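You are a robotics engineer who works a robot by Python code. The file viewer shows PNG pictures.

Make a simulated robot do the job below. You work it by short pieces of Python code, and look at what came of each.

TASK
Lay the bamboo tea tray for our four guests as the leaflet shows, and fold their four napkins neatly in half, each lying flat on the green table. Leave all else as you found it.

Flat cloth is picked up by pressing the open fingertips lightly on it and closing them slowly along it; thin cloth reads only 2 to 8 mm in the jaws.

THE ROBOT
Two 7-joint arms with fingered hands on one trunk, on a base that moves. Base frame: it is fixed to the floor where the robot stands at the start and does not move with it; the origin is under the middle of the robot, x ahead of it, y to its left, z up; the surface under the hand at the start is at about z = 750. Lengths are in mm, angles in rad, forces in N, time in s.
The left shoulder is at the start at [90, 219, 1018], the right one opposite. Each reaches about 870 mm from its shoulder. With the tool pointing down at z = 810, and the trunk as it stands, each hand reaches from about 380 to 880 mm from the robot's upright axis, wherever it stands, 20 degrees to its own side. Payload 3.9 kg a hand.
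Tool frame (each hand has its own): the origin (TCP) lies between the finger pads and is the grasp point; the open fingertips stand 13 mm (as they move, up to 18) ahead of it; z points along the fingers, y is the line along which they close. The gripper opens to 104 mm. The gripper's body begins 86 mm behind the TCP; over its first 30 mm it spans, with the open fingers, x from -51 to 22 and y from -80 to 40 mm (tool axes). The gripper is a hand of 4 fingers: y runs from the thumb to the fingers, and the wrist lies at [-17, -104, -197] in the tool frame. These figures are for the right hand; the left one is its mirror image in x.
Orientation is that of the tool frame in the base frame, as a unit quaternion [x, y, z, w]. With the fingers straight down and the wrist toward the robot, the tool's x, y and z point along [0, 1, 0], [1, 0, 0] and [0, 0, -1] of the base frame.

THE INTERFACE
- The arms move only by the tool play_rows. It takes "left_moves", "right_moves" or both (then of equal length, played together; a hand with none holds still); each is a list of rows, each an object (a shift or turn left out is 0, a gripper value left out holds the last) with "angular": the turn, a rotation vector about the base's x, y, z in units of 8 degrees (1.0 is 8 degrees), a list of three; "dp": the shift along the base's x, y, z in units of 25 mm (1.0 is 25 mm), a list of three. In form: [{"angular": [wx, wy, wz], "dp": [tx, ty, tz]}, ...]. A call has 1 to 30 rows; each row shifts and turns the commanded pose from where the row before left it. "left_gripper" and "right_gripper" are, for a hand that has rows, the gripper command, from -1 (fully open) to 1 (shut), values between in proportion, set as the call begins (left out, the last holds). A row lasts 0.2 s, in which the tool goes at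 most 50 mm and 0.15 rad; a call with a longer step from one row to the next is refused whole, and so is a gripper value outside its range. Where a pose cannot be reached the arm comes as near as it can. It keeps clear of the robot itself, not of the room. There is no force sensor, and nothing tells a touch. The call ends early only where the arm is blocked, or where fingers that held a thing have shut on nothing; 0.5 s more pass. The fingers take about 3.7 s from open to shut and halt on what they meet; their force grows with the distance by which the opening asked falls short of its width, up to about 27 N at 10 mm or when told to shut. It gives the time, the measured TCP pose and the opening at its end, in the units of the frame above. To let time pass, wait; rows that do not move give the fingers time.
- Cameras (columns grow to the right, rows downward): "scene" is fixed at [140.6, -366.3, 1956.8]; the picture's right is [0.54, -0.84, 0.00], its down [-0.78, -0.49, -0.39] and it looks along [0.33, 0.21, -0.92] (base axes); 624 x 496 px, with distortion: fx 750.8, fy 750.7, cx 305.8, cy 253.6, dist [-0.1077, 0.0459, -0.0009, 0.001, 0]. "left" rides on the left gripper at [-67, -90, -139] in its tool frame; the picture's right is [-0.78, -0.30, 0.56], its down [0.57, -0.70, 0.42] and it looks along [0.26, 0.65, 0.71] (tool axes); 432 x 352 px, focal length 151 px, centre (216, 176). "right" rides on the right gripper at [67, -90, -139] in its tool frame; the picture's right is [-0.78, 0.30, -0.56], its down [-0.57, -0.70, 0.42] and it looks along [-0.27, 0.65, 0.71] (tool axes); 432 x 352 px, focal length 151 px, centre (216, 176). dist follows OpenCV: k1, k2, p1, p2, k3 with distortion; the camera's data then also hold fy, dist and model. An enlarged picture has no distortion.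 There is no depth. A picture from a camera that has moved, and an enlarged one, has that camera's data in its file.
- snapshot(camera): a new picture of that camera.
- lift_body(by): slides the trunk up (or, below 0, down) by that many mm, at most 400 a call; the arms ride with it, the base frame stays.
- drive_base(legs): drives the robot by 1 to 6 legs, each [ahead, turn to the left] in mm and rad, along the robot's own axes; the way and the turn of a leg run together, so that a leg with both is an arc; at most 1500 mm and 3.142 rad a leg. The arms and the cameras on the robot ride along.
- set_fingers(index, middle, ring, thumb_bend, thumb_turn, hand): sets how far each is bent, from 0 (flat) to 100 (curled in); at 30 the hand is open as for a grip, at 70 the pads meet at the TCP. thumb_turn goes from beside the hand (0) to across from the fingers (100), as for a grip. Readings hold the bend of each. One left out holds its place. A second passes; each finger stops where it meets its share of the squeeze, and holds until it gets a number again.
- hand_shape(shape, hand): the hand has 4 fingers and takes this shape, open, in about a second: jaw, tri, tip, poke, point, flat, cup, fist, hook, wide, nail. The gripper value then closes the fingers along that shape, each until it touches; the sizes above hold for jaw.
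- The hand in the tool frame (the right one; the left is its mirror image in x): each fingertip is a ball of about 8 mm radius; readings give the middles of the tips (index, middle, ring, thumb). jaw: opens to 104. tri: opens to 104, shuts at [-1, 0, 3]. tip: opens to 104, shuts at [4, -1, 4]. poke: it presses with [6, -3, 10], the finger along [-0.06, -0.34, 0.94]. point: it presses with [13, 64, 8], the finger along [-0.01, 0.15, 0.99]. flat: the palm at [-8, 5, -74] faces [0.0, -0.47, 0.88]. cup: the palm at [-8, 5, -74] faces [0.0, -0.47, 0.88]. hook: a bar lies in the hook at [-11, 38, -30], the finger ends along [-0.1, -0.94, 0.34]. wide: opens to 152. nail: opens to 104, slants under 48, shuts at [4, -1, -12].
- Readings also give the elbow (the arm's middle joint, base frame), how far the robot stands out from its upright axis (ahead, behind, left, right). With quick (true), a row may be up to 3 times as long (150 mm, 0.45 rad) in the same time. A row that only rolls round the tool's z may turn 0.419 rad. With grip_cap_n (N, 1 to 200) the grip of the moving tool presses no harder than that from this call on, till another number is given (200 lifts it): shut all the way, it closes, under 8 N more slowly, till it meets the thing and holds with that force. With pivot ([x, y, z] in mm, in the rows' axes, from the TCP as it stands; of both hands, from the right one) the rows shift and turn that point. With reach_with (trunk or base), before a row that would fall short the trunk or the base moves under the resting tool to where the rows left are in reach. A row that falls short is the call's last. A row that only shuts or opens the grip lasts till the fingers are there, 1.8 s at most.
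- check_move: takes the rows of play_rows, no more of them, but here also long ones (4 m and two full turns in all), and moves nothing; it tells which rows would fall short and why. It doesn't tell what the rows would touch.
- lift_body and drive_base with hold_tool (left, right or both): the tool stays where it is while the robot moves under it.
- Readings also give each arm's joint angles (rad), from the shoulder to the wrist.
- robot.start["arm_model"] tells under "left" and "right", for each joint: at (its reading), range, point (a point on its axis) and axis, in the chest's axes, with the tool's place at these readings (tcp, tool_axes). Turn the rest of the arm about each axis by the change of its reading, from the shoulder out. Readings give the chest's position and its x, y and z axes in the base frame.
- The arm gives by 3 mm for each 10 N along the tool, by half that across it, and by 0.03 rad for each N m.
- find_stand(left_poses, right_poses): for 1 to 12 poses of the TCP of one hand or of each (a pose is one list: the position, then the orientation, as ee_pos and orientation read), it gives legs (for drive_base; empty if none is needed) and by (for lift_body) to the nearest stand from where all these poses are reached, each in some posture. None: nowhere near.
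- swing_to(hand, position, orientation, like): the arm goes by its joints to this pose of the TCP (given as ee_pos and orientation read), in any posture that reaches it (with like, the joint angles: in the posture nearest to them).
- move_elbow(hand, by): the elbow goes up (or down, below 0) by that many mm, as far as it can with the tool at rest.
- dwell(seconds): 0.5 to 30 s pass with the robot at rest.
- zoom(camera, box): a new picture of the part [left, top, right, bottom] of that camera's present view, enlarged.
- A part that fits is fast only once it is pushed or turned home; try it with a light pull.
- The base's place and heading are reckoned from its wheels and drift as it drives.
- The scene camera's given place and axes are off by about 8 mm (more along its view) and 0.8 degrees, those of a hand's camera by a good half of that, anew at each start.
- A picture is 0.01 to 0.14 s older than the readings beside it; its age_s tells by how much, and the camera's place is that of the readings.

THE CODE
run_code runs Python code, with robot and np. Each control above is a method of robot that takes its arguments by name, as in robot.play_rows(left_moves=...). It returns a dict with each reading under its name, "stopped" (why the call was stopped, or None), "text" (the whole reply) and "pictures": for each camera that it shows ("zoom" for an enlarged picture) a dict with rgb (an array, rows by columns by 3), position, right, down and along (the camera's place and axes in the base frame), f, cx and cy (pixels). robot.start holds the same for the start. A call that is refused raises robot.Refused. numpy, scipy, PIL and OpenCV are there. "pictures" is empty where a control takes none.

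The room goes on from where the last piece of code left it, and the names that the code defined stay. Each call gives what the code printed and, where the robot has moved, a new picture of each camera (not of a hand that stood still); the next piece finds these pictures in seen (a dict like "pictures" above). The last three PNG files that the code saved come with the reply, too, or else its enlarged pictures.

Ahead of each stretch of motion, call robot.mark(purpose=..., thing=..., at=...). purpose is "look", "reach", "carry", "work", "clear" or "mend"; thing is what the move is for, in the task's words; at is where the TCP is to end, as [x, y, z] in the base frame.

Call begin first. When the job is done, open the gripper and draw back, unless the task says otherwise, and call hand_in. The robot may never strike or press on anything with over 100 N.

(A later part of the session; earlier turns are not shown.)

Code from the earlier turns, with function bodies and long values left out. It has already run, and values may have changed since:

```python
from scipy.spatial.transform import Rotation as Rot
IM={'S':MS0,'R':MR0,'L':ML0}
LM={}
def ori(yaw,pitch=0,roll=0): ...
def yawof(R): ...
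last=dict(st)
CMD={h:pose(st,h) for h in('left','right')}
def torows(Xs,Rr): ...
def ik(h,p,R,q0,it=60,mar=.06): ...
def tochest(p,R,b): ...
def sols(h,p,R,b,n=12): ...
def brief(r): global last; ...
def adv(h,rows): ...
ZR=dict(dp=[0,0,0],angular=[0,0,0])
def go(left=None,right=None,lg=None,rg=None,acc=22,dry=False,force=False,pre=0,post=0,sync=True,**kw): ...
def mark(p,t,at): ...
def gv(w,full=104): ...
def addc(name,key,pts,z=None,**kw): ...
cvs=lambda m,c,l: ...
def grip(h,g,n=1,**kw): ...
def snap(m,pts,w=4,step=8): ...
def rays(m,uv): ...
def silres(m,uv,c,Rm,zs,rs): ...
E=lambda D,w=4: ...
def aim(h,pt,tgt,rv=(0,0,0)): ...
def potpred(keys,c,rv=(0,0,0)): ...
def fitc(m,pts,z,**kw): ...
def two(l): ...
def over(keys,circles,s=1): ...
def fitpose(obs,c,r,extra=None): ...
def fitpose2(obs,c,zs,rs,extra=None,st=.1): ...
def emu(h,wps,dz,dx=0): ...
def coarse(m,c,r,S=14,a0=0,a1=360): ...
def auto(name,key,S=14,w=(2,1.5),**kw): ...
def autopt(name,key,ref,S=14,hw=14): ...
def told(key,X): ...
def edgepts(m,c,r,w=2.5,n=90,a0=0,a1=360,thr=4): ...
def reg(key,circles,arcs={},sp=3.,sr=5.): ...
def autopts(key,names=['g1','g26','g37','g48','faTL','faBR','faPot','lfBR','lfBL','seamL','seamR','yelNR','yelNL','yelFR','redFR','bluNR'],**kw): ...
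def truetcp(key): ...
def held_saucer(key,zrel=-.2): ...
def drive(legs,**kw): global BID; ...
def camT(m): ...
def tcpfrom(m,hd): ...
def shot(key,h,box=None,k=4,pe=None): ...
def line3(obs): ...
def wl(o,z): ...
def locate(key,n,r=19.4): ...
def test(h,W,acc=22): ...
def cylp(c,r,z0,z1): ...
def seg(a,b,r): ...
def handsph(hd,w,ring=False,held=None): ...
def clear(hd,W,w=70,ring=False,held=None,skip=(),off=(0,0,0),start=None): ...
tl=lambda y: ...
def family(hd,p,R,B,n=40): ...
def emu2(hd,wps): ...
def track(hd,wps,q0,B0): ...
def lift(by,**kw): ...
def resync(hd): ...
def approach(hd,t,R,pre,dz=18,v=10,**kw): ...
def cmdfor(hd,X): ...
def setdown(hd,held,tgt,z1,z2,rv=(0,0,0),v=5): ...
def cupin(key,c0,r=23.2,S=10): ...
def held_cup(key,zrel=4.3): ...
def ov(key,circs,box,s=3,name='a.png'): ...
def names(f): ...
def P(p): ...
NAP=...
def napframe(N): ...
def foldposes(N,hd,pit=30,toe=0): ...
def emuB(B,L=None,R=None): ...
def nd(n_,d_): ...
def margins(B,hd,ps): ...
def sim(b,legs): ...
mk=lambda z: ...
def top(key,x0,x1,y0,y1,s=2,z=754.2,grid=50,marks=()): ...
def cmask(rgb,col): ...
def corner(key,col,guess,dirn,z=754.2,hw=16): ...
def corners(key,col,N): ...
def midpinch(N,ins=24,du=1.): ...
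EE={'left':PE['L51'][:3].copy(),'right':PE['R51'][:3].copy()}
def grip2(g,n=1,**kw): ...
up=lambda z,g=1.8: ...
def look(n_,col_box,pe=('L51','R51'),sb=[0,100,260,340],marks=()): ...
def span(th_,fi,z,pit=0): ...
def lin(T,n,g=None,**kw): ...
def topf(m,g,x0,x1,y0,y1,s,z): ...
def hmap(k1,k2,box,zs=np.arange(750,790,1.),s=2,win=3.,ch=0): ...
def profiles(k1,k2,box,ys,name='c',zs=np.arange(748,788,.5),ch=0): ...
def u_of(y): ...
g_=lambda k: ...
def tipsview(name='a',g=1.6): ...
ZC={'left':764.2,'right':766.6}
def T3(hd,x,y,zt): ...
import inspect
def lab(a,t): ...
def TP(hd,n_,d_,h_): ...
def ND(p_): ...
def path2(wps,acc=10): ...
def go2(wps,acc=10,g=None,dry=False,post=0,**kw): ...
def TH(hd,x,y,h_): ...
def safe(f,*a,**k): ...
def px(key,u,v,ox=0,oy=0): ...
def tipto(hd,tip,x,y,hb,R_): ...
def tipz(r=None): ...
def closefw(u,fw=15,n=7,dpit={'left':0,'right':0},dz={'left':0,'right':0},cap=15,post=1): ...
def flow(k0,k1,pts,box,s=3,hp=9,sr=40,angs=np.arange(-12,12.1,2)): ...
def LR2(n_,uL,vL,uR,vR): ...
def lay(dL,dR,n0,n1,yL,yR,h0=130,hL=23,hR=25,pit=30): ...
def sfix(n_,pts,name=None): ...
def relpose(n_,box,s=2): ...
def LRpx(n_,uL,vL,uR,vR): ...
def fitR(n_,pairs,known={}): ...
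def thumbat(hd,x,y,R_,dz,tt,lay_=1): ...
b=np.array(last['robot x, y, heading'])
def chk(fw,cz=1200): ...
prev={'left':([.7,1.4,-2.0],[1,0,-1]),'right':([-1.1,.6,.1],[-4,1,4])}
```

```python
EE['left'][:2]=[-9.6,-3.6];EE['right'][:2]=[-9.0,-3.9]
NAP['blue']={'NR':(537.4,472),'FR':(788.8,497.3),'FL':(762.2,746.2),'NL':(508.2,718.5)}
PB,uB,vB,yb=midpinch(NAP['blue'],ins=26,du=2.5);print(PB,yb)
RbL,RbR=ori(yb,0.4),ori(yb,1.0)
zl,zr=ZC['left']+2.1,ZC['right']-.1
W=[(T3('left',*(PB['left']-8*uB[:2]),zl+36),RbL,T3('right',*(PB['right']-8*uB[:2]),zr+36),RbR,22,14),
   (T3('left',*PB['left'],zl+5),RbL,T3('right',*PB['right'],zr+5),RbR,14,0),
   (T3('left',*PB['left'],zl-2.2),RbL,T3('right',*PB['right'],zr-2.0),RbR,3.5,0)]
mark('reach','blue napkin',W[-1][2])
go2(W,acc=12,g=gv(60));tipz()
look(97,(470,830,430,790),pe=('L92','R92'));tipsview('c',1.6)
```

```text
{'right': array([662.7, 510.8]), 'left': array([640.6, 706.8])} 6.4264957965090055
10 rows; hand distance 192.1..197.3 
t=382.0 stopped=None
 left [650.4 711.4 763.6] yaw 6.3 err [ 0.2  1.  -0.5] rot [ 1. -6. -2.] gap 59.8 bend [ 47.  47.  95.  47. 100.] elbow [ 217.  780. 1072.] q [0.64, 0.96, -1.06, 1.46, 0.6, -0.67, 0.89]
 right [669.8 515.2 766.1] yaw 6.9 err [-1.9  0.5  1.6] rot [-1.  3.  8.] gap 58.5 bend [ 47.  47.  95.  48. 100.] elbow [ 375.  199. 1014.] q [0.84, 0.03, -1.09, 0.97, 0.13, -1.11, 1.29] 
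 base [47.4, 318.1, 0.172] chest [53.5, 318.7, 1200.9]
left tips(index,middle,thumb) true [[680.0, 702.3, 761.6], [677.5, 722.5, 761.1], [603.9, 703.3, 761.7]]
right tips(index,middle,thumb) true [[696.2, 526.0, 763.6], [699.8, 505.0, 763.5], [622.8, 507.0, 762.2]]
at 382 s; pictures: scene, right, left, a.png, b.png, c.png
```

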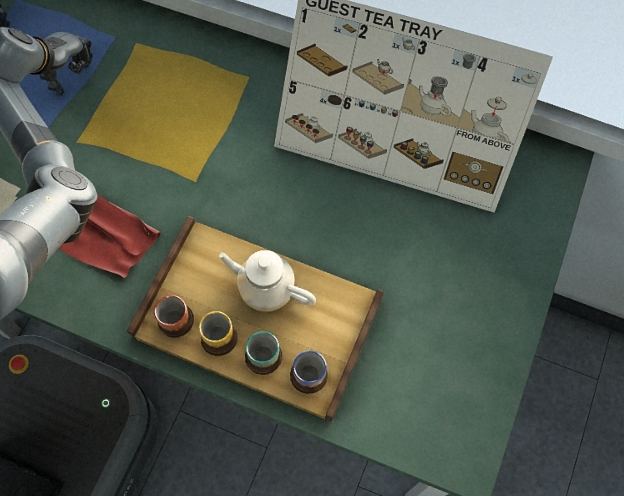

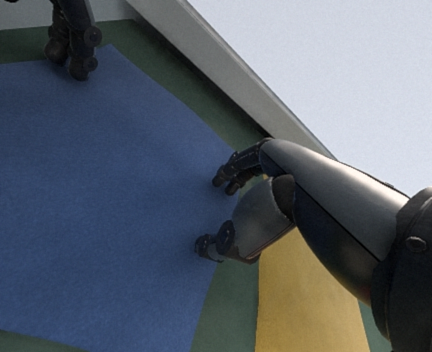

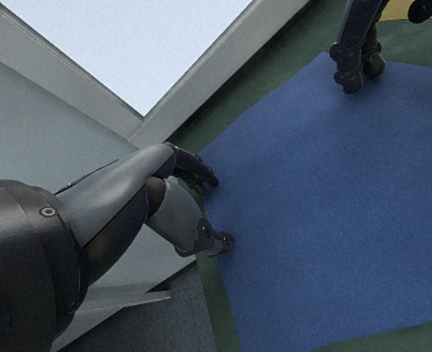

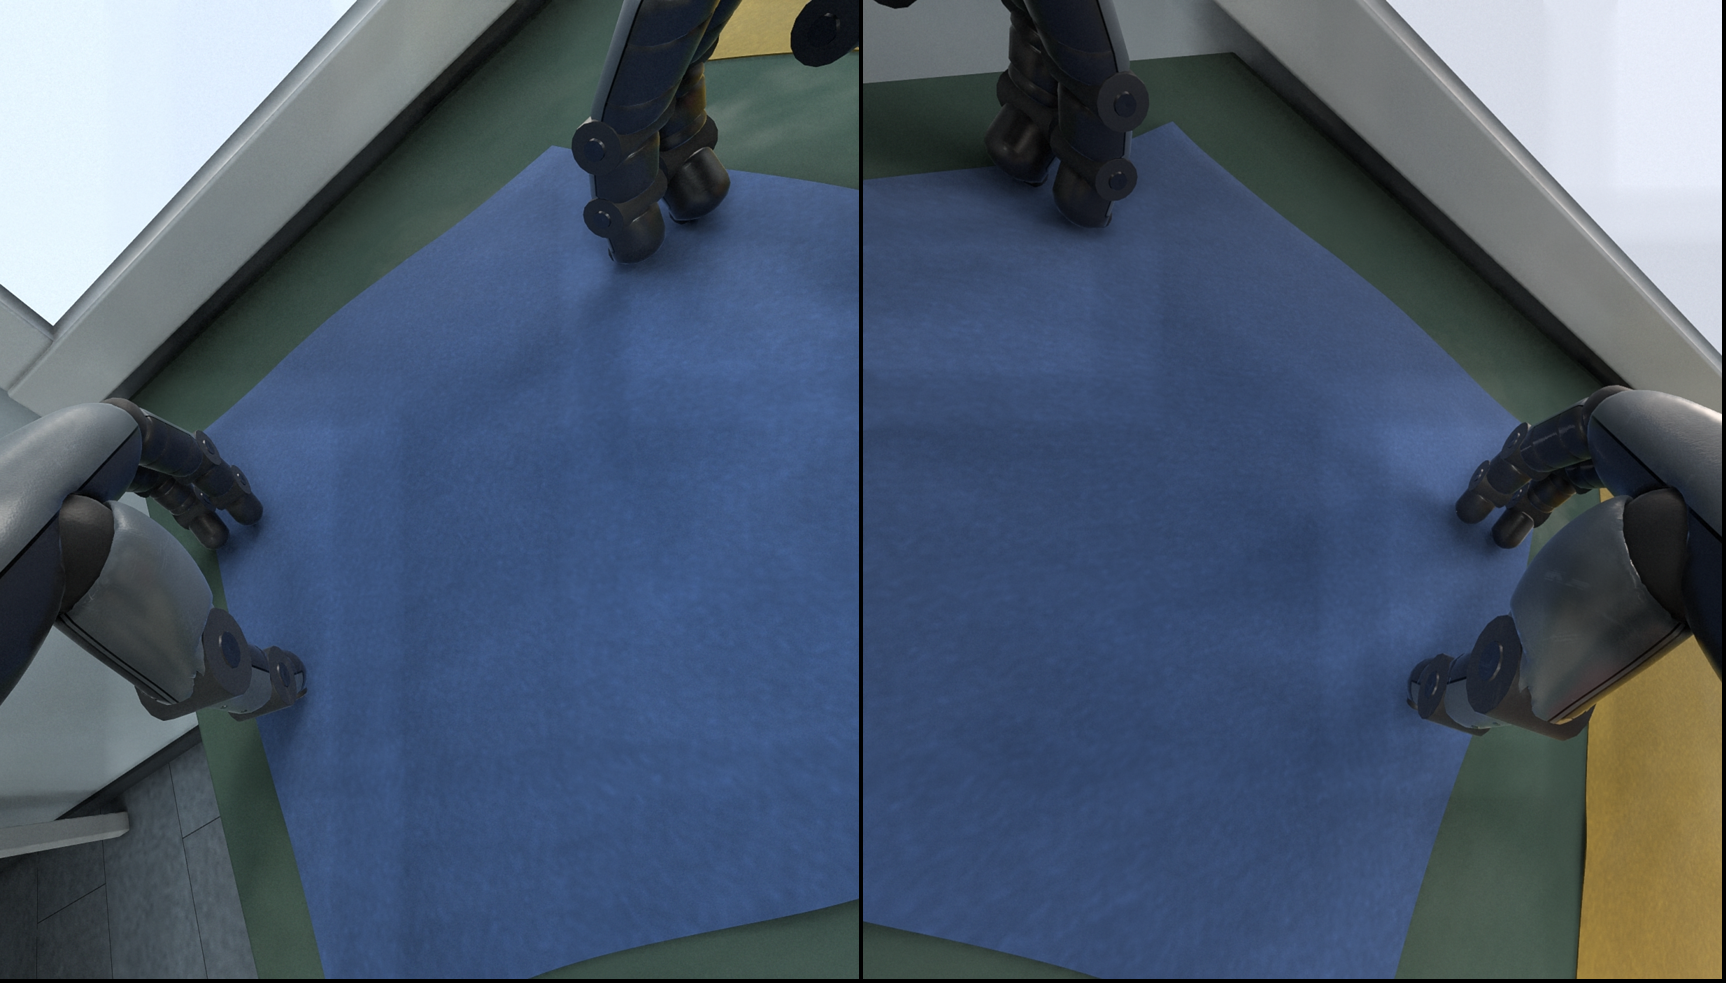

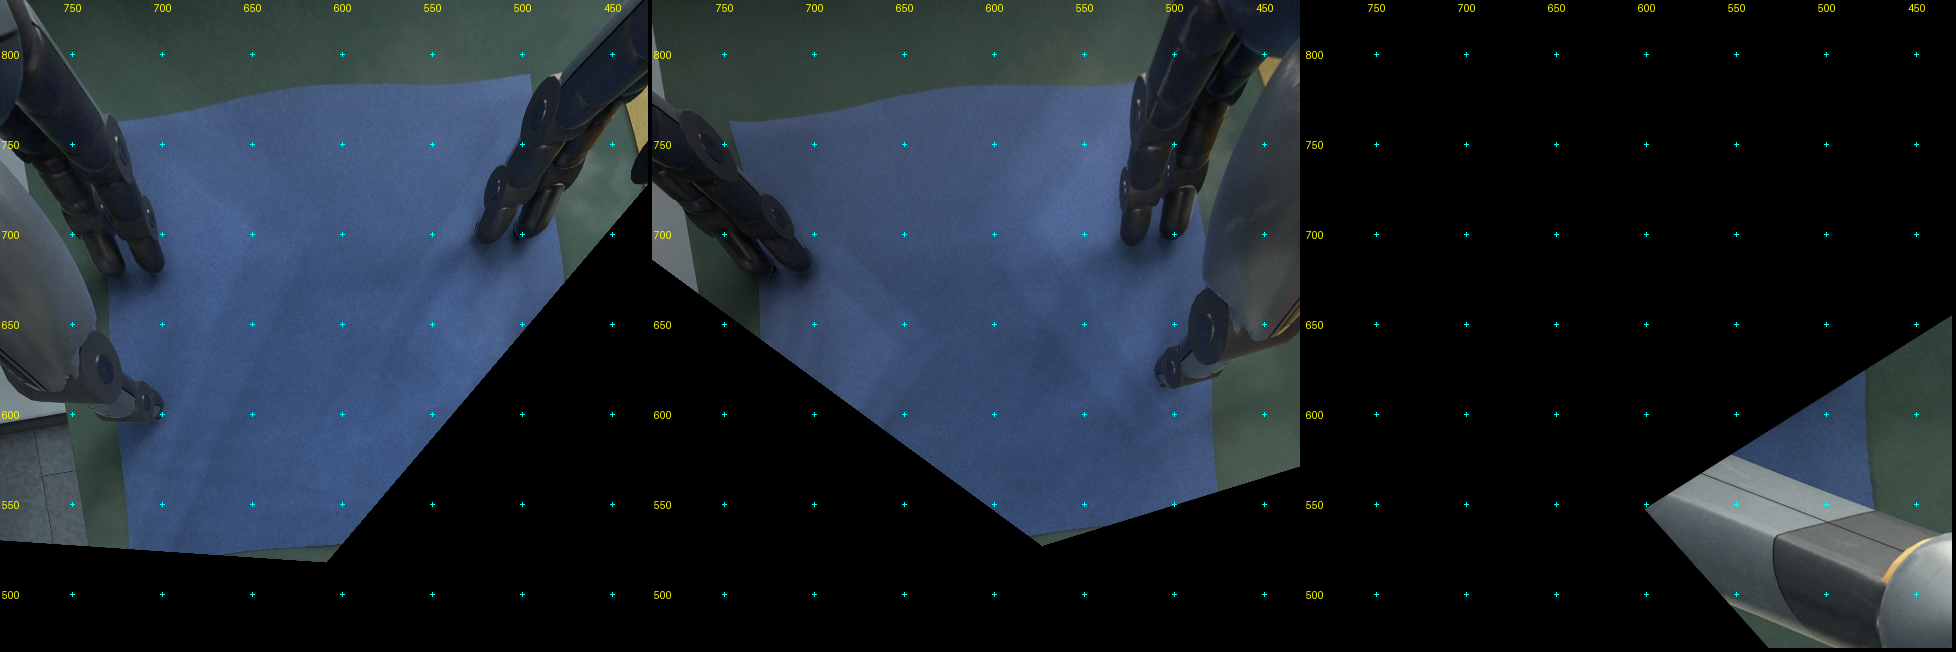

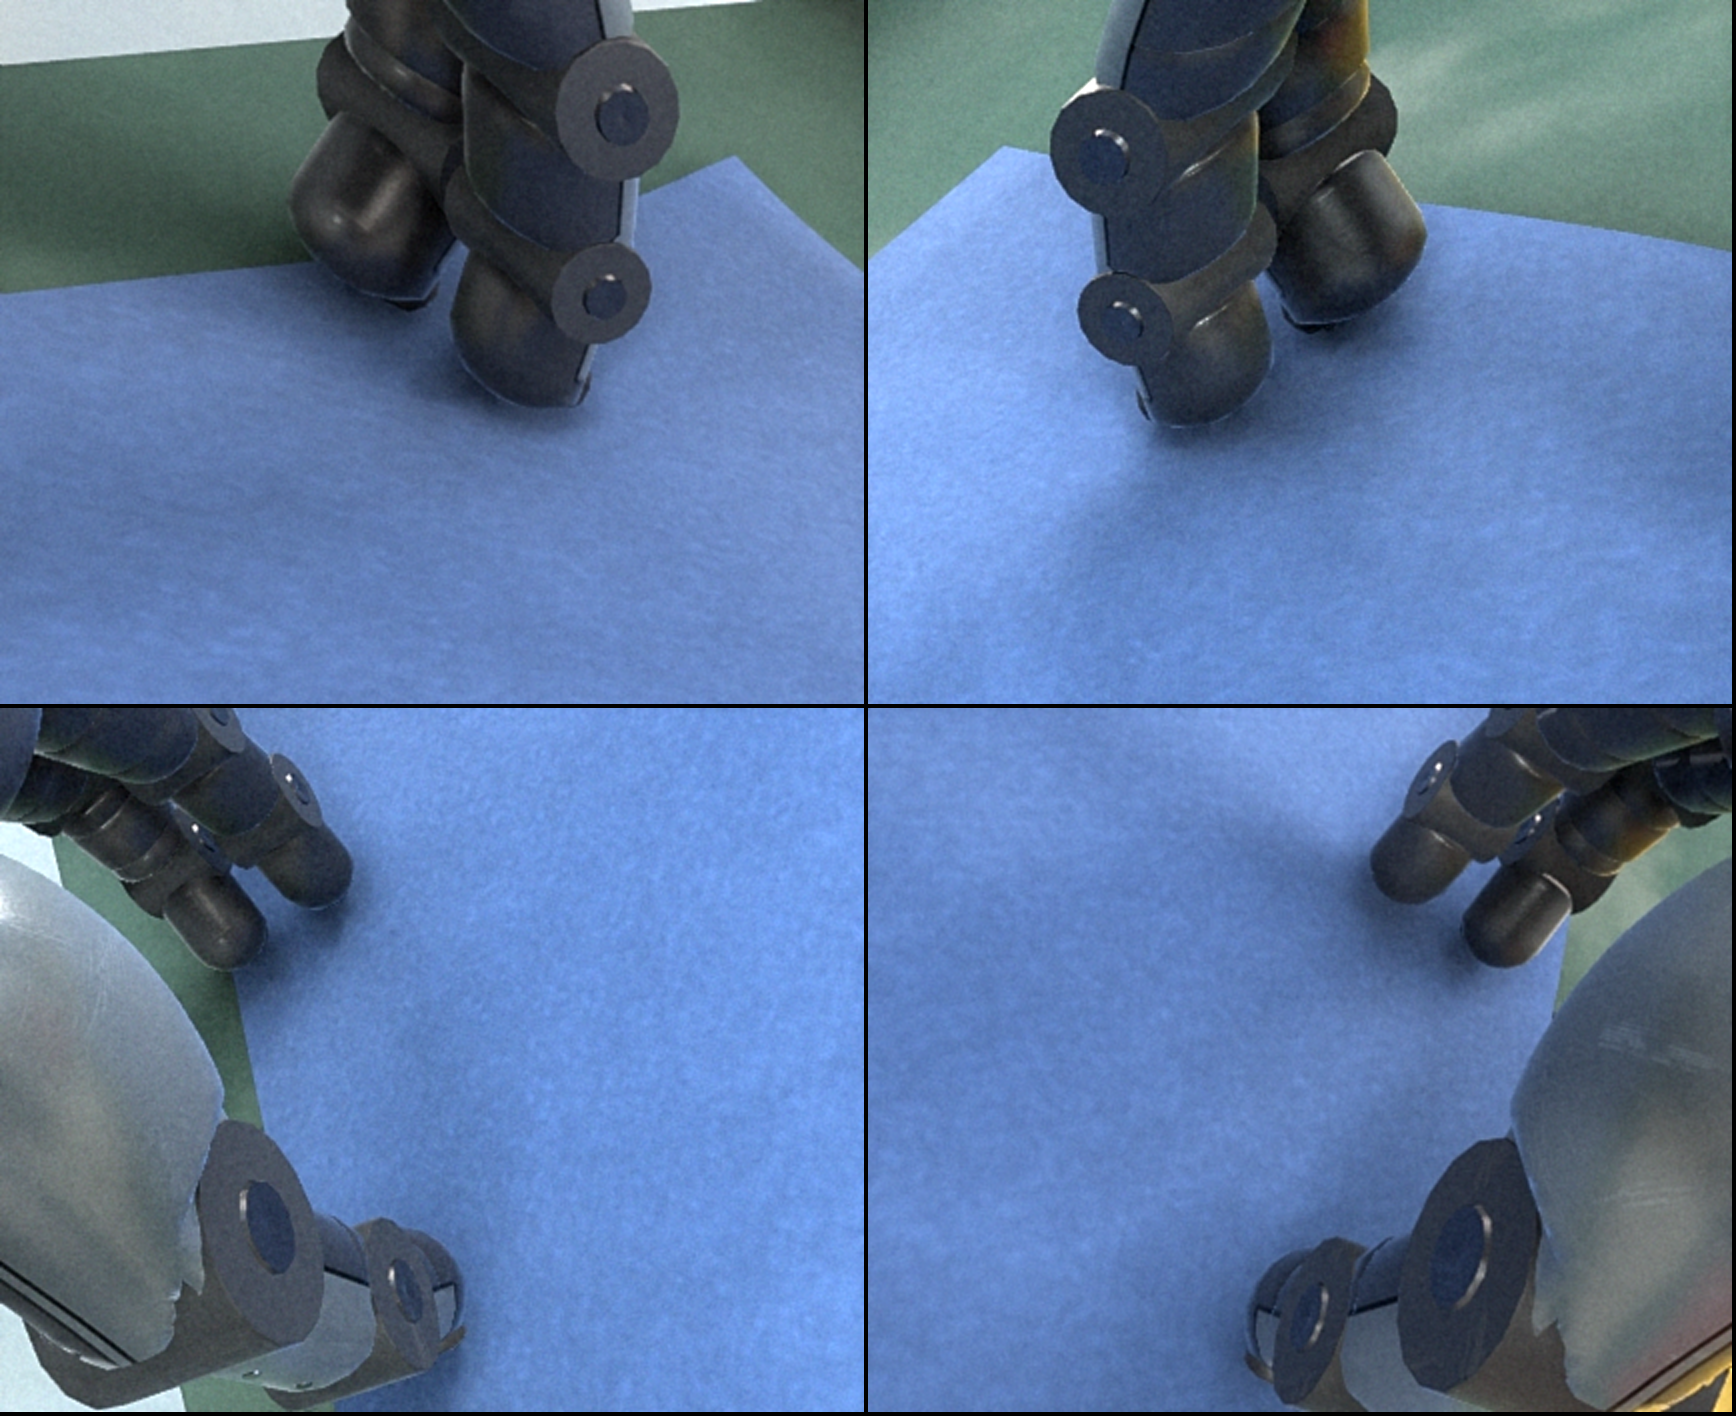

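```python
def closeto(u,w,fw,n,dpit={'left':0,'right':0},dz={'left':0,'right':0},cap=18,post=0):
    a={};rows={}
    for hd in('left','right'):
        p0,R0=CMD[hd];v=np.array([-u[1],u[0],0.]);R1=Rot.from_rotvec(-np.radians(dpit[hd])*v)*R0
        f_=fw[hd] if isinstance(fw,dict) else fw
        X=np.array([p0]+[p0+np.r_[u[:2],0]*f_*(i+1)/n+[0,0,dz[hd]] for i in range(n)])
        rows[hd]=torows(X,Rot.concatenate([R0]+[R1]*n))+[ZR]*post;a[hd+'_moves']=rows[hd];a[hd+'_gripper']=float(gv(w))
    r=robot.play_rows(**a,grip_cap_n=cap)
    for hd in rows: CMD[hd]=adv(hd,rows[hd])
    brief(r);tipz(r)
    if r['stopped']: print(r['text'])
mark('reach','blue napkin',CMD['right'][0]+28*uB)
closeto(uB,44,8,3,dpit={'left':-.1,'right':-.5})
look(98,(470,830,430,790),pe=('L92','R92'))
```

```text
t=383.0 stopped=None
 left [656.9 712.2 763.4] yaw 6.5 err [-1.2  0.9 -0.7] rot [-0. -3.  1.] gap 45.5 bend [ 54.  53.  95.  51. 100.] elbow [ 223.  777. 1071.] q [0.65, 0.94, -1.06, 1.43, 0.62, -0.67, 0.87]
 right [677.6 515.7 765.8] yaw 6.9 err [-2.   0.1  1.3] rot [-4.  3.  8.] gap 33.9 bend [ 59.  60.  97.  60. 100.] elbow [ 377.  206. 1019.] q [0.87, 0.01, -1.08, 0.91, 0.15, -1.09, 1.27] 
 base [47.4, 318.1, 0.172] chest [53.3, 318.6, 1200.8]
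left tips(index,middle,thumb) true [[675.7, 702.5, 761.5], [675.2, 723.0, 761.4], [613.3, 705.2, 761.5]]
right tips(index,middle,thumb) true [[691.1, 523.3, 763.8], [693.0, 503.8, 764.7], [653.2, 510.7, 765.2]]
at 384 s; pictures: scene, right, left, a.png, b.png
```

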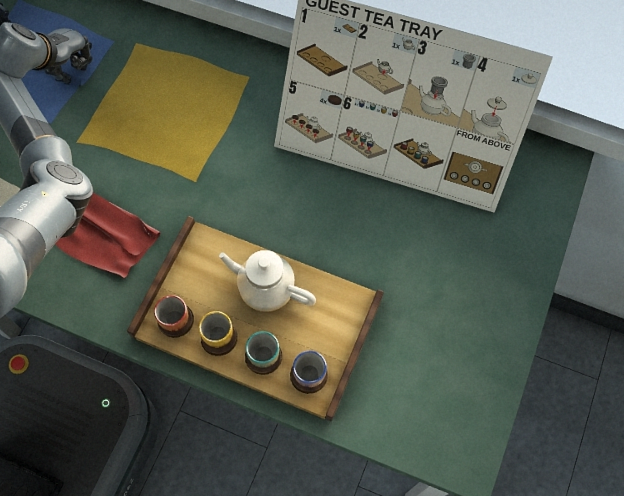

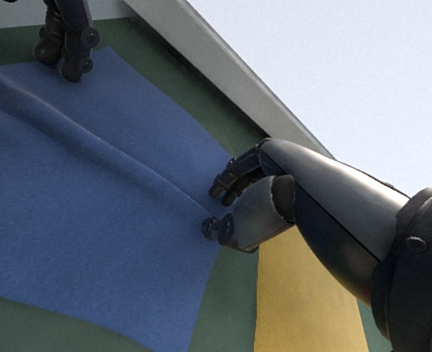

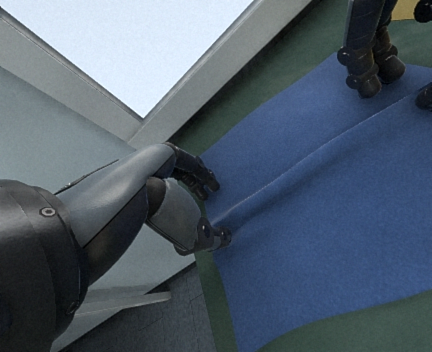

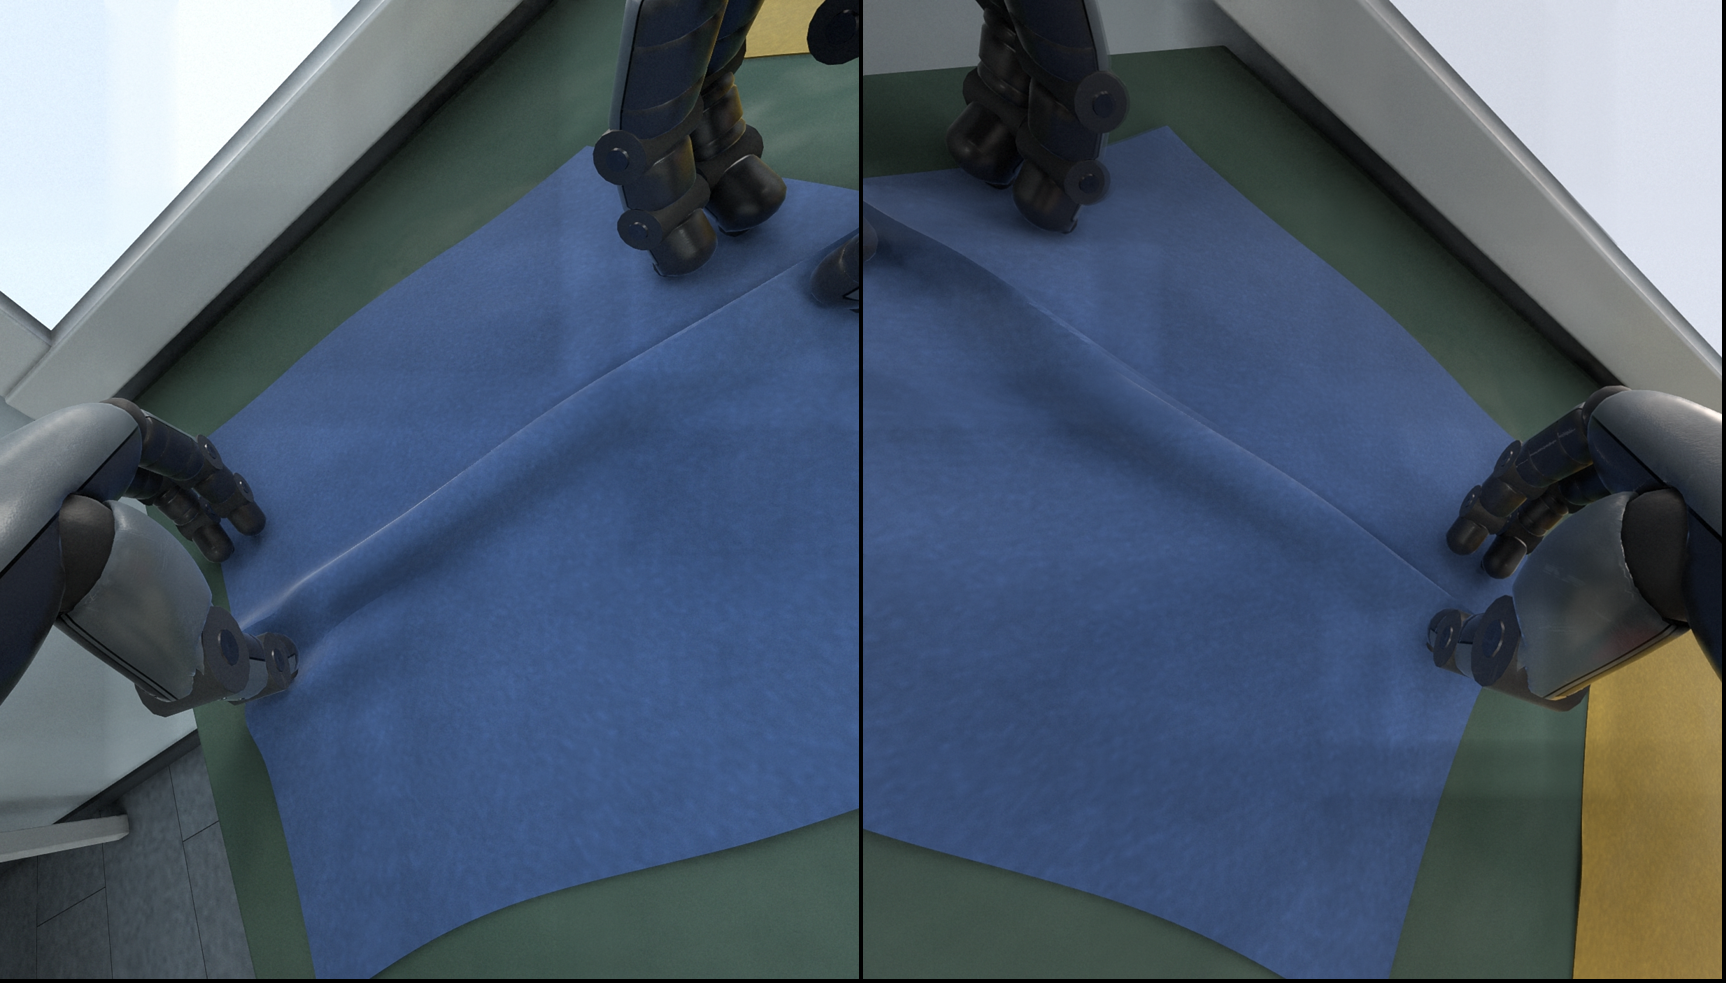

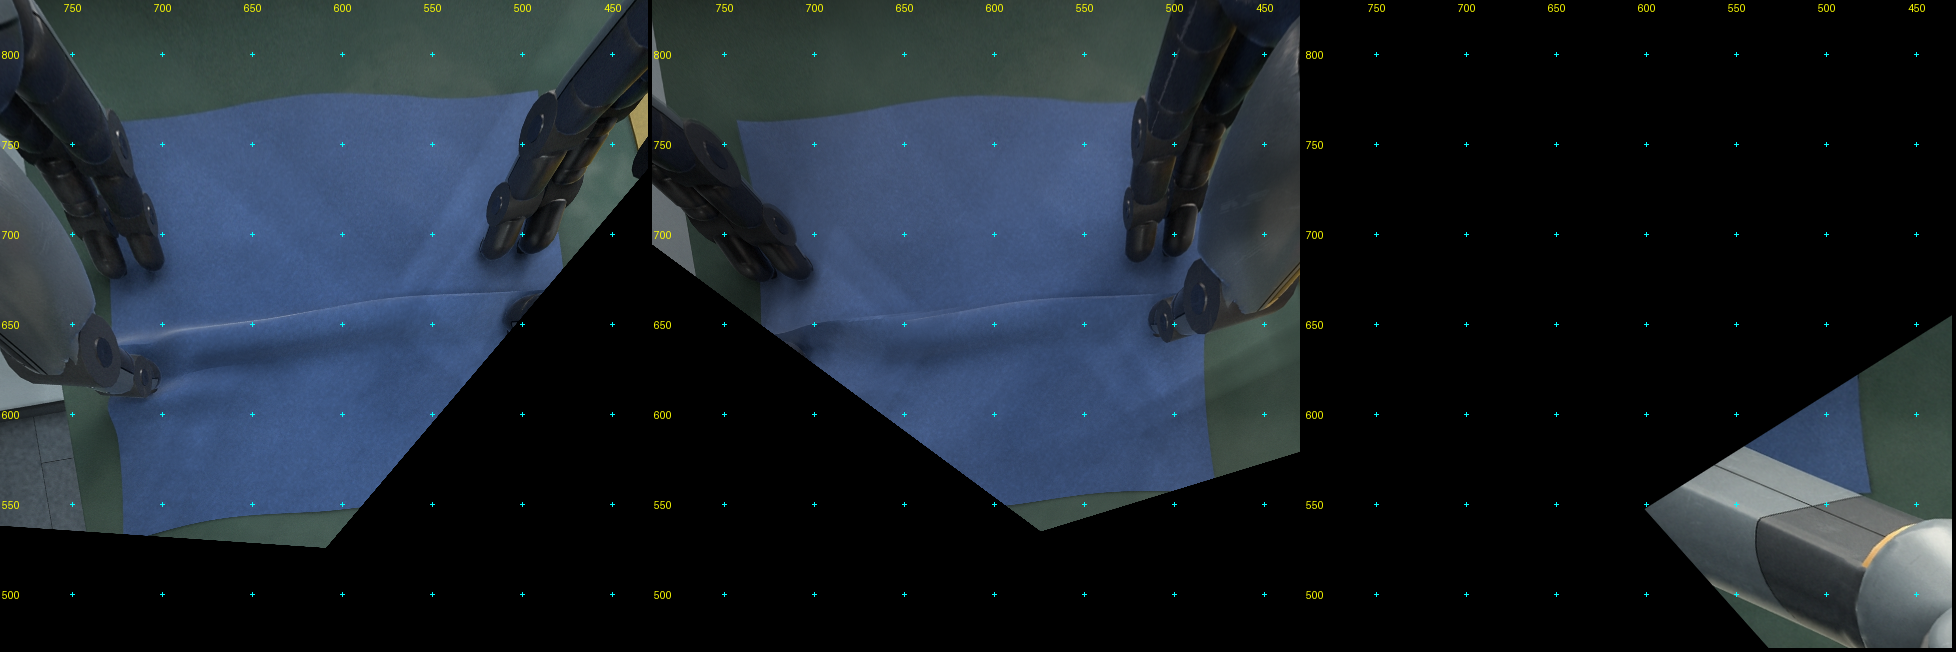

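```python
closeto(uB,0,{'left':3,'right':4},7,cap=18,post=1)
look(99,(470,830,430,790),pe=('L92','R92'));tipsview('c',1.6)
```

```text
t=385.9 stopped=stopped in row 1 (right hand): the held thing left the tool; the commanded pose is now the measured one
 left [658.5 711.8 764.5] yaw 6.5 err [-2.6  0.2  0.4] rot [ 1. -2.  1.] gap 0.0 bend [ 70.  71.  95.  70. 100.] elbow [ 224.  777. 1072.] q [0.66, 0.94, -1.06, 1.43, 0.63, -0.67, 0.87]
 right [677.9 516.6 766.9] yaw 6.8 err [-5.7  0.6  2.4] rot [-4.  3.  7.] gap 0.0 bend [ 70.  72.  99.  70. 100.] elbow [ 377.  207. 1020.] q [0.87, 0.01, -1.08, 0.92, 0.15, -1.09, 1.27] 
 base [47.4, 318.1, 0.172] chest [53.9, 318.8, 1200.7]
left tips(index,middle,thumb) true [[651.3, 701.5, 762.5], [648.3, 719.3, 761.8], [639.6, 707.2, 762.0]]
right tips(index,middle,thumb) true [[672.4, 520.2, 763.3], [670.5, 501.9, 763.9], [665.9, 511.1, 764.4]]
time_s: 385.9
left_ee_pos: [658.5, 711.8, 764.5]
left_orientation: [0.666, 0.746, 0.003, 0.002]
left_finger_gap: 0.0
left_shape: tri
left_bend: [70.0, 71.0, 95.0, 70.0, 100.0]
left_fingertips: [[-6.9, 1.6, 3.7], [11.1, 0.6, 4.4], [30.2, -7.5, -54.3], [0.1, -9.4, 4.2]]
left_joint angles: [0.66, 0.942, -1.065, 1.428, 0.628, -0.67, 0.866]
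left_elbow: [224.0, 777.2, 1071.8]
right_ee_pos: [677.9, 516.6, 766.9]
right_orientation: [0.664, 0.748, 0.001, 0.003]
right_finger_gap: 0.0
right_shape: tri
right_bend: [70.0, 72.0, 99.0, 70.0, 100.0]
right_fingertips: [[7.1, 4.3, 4.1], [-10.9, 0.3, 3.5], [-30.8, -6.7, -58.7], [-1.2, -3.2, 3.0]]
right_joint angles: [0.869, 0.005, -1.077, 0.918, 0.152, -1.091, 1.267]
right_elbow: [377.1, 206.9, 1020.0]
left joints allow a turn about the tool's z of: [0.349, -0.524]
right joints allow a turn about the tool's z of: [0.349, -1.396]
trunk travel left (down, up): [-654.0, 286.0]
robot x, y, heading: [47.4, 318.1, 0.172]
stands out: [700.0, 240.0, 500.0, 290.0]
chest position: [53.9, 318.8, 1200.7]
chest axes: [[0.9857, 0.1684, 0.0], [-0.1684, 0.9857, 0.0], [0.0, 0.0, 1.0]]
stopped in row 1 (right hand): the held thing left the tool; the commanded pose is now the measured one
at 386 s; pictures: scene, right, left, a.png, b.png, c.png
```

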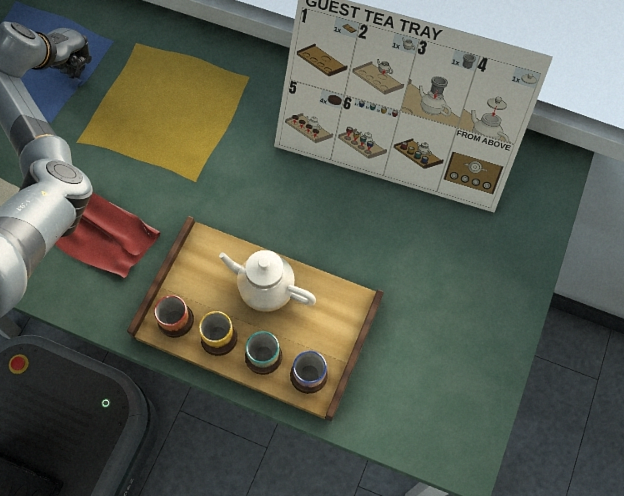

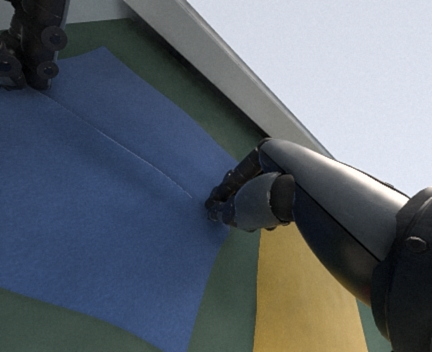

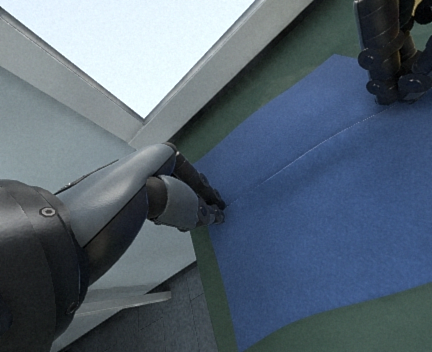

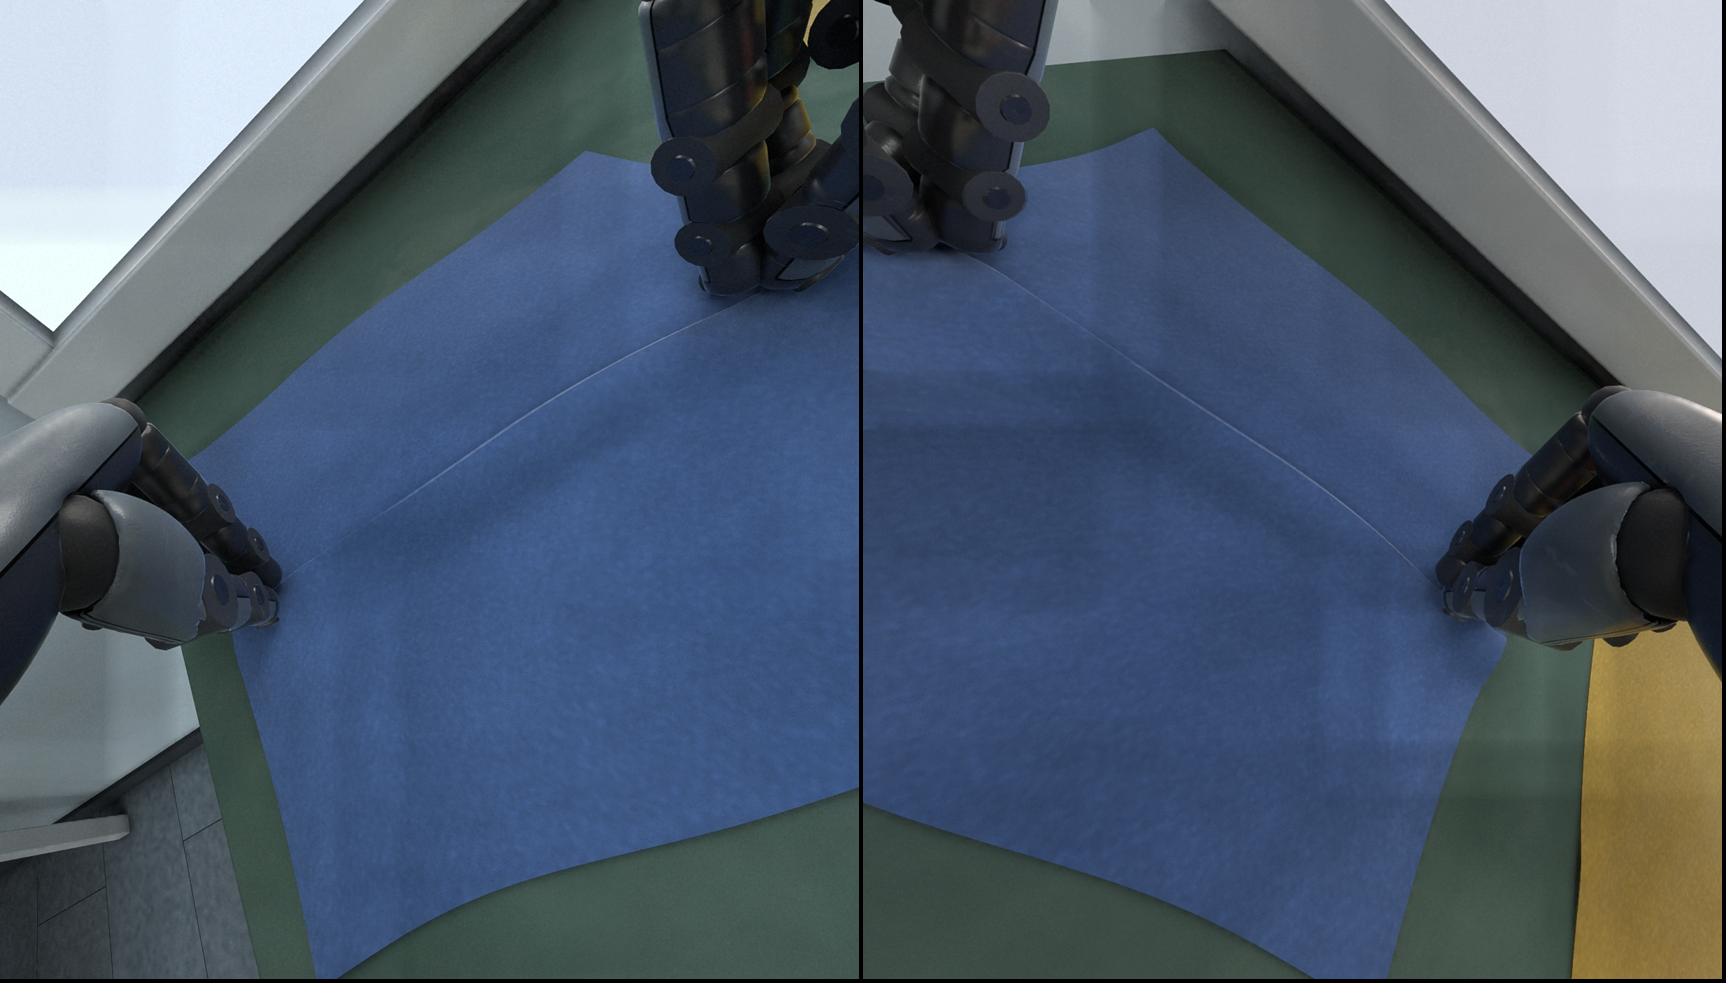

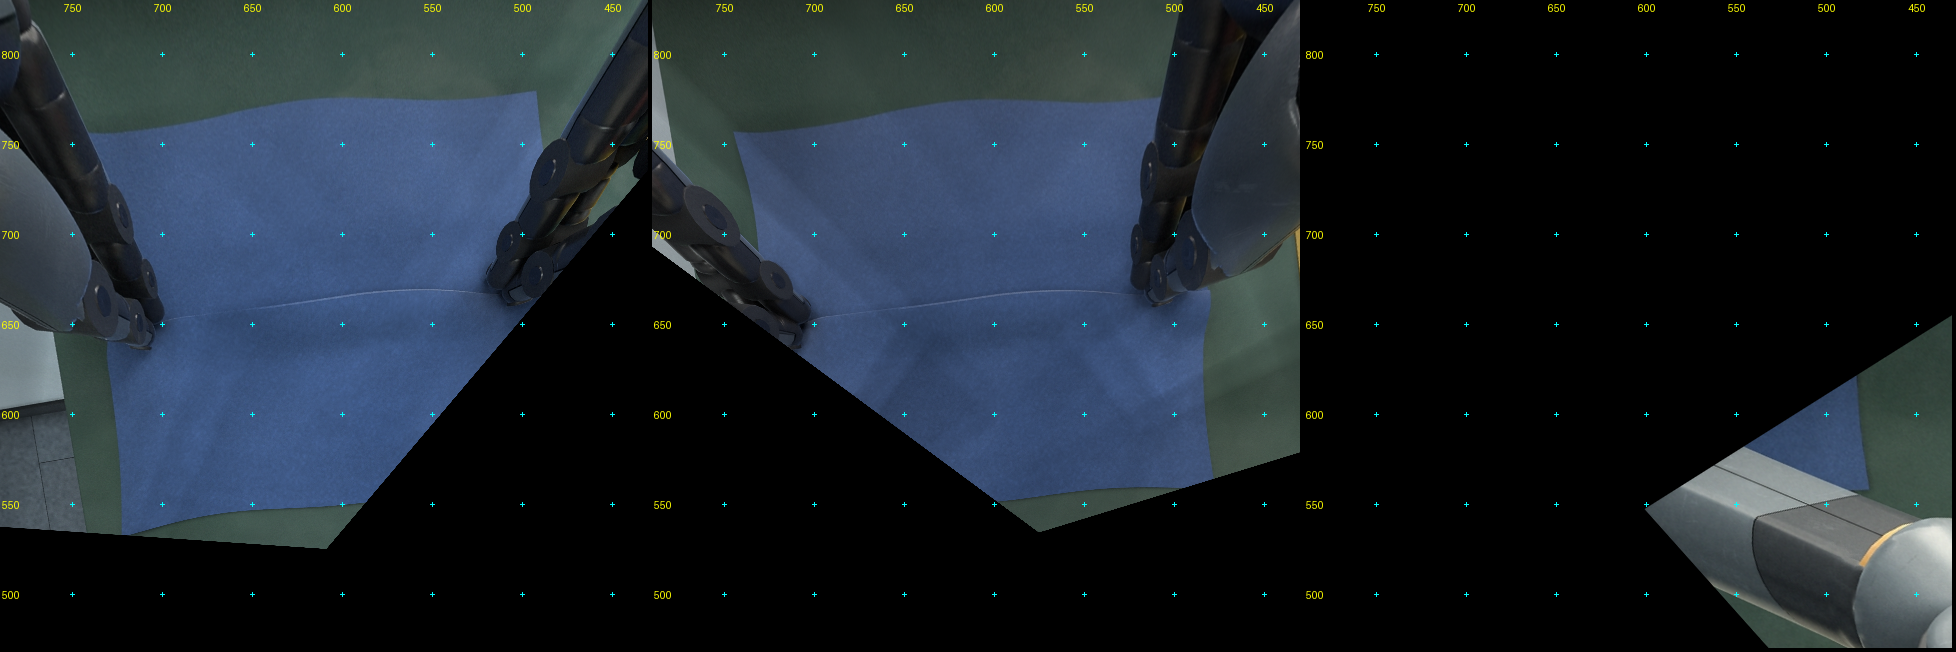

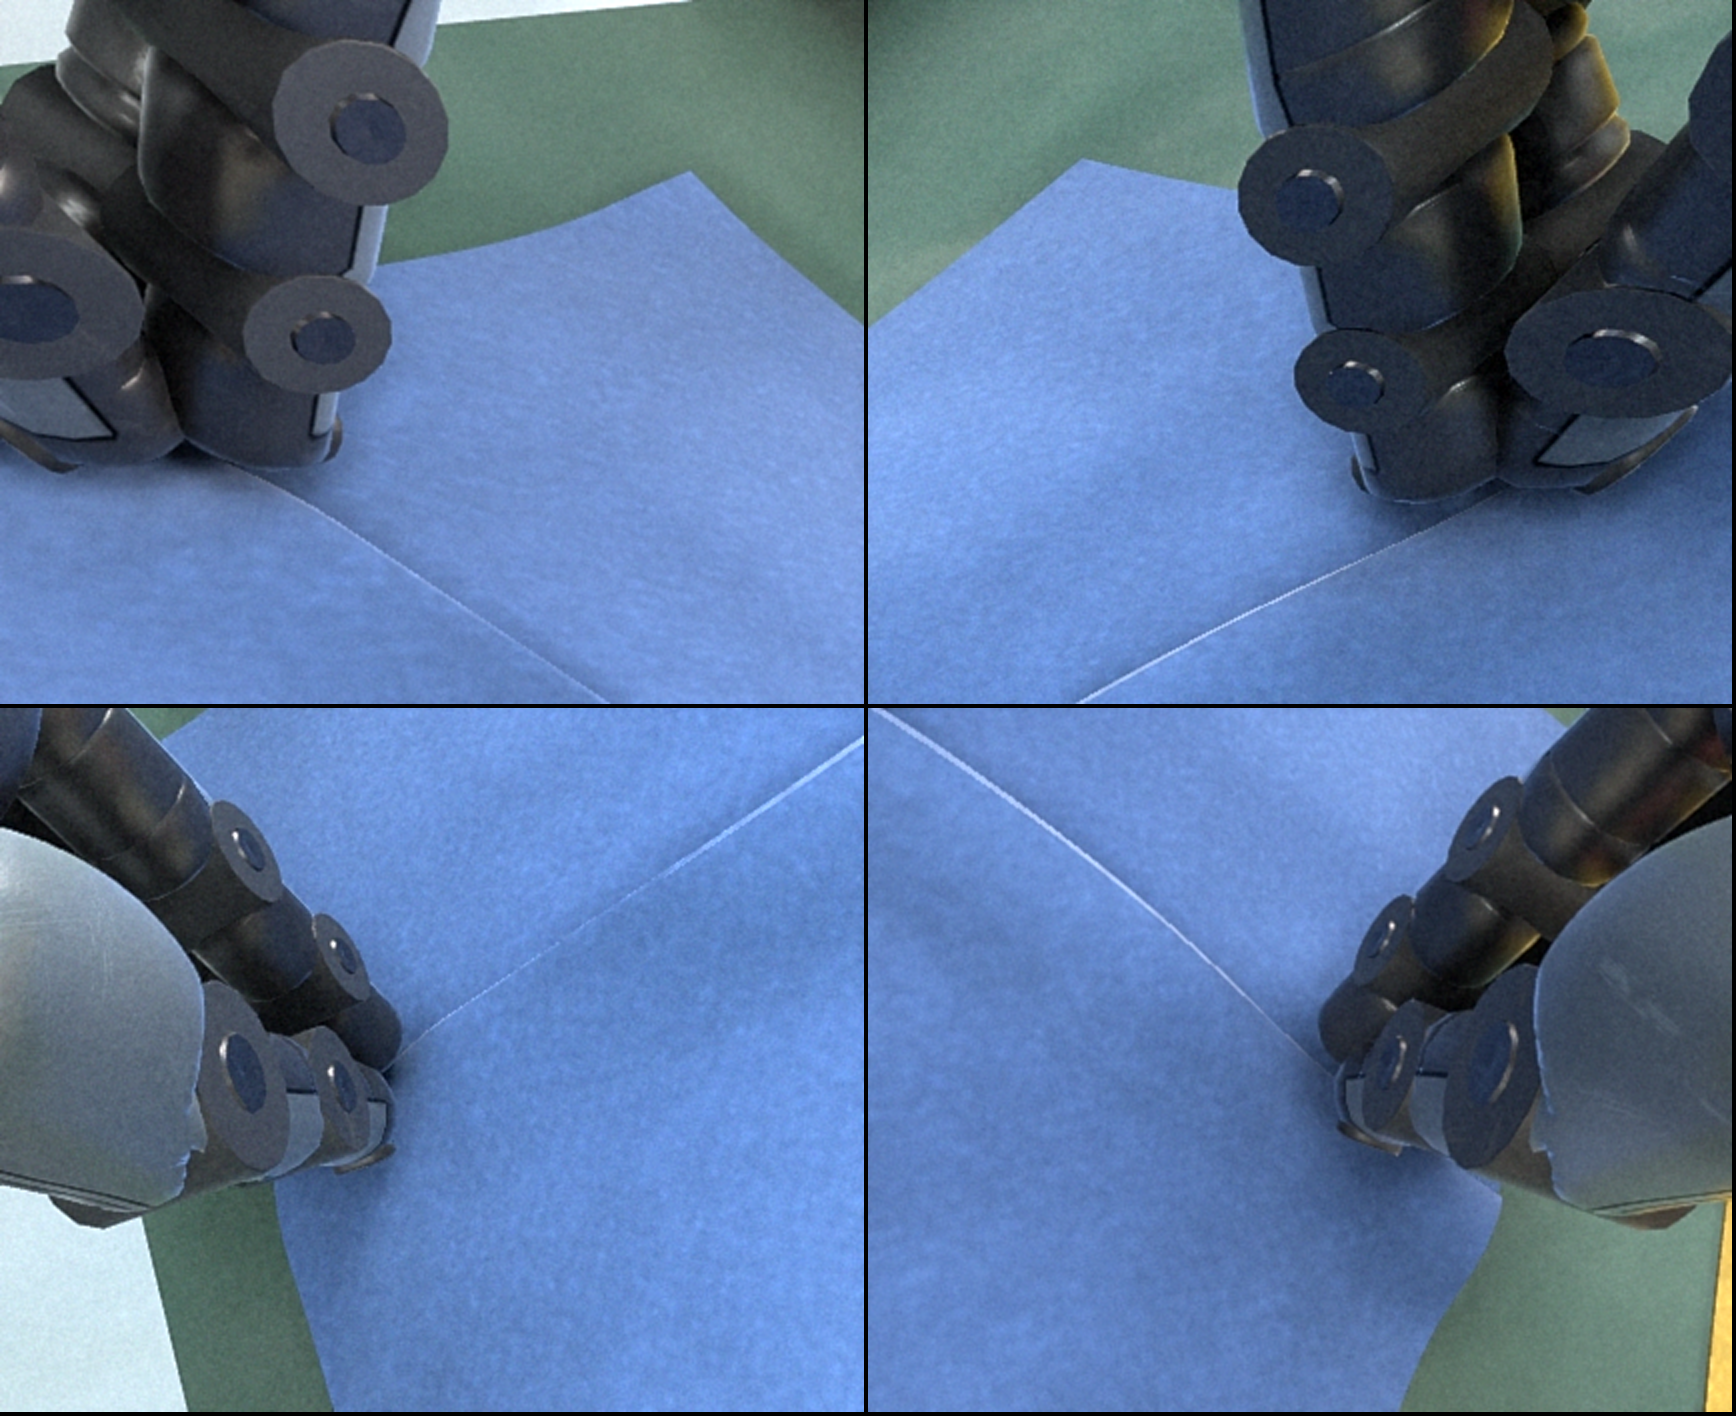

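```python
for hd in('left','right'): resync(hd)
mark('reach','blue napkin',CMD['right'][0]+[0,0,20])
safe(lin,{hd:(CMD[hd][0]+[0,0,20],None) for hd in('left','right')},4)
look(100,(470,830,430,790),pe=('L92','R92'));tipsview('c',1.6)
```

```text
t=387.5 stopped=None
 left [659.1 712.9 784.1] yaw 6.5 err [ 0.7  1.  -0.8] rot [-0. -1.  2.] gap 0.0 bend [ 70.  71.  98.  70. 100.] elbow [ 222.  783. 1081.] q [0.67, 0.98, -1.05, 1.48, 0.65, -0.7, 0.86]
 right [678.4 516.8 787.6] yaw 6.9 err [0.8 0.3 0.3] rot [-0.  0.  1.] gap 0.0 bend [ 70.  71.  96.  70. 100.] elbow [ 381.  201. 1021.] q [0.87, 0.03, -1.05, 0.99, 0.16, -1.15, 1.24] 
 base [47.4, 318.1, 0.172] chest [54.0, 319.0, 1200.8]
left [[-6.5, 4.7, 4.9], [11.2, 4.0, 3.9], [30.6, -6.6, -59.4], [1.4, -6.3, 3.5]]
right [[7.7, 5.5, 3.9], [-10.6, 2.4, 4.5], [-29.8, -7.6, -56.4], [-0.2, -6.2, 3.1]]
at 396 s; pictures: scene, right, left, a.png, b.png, c.png
```

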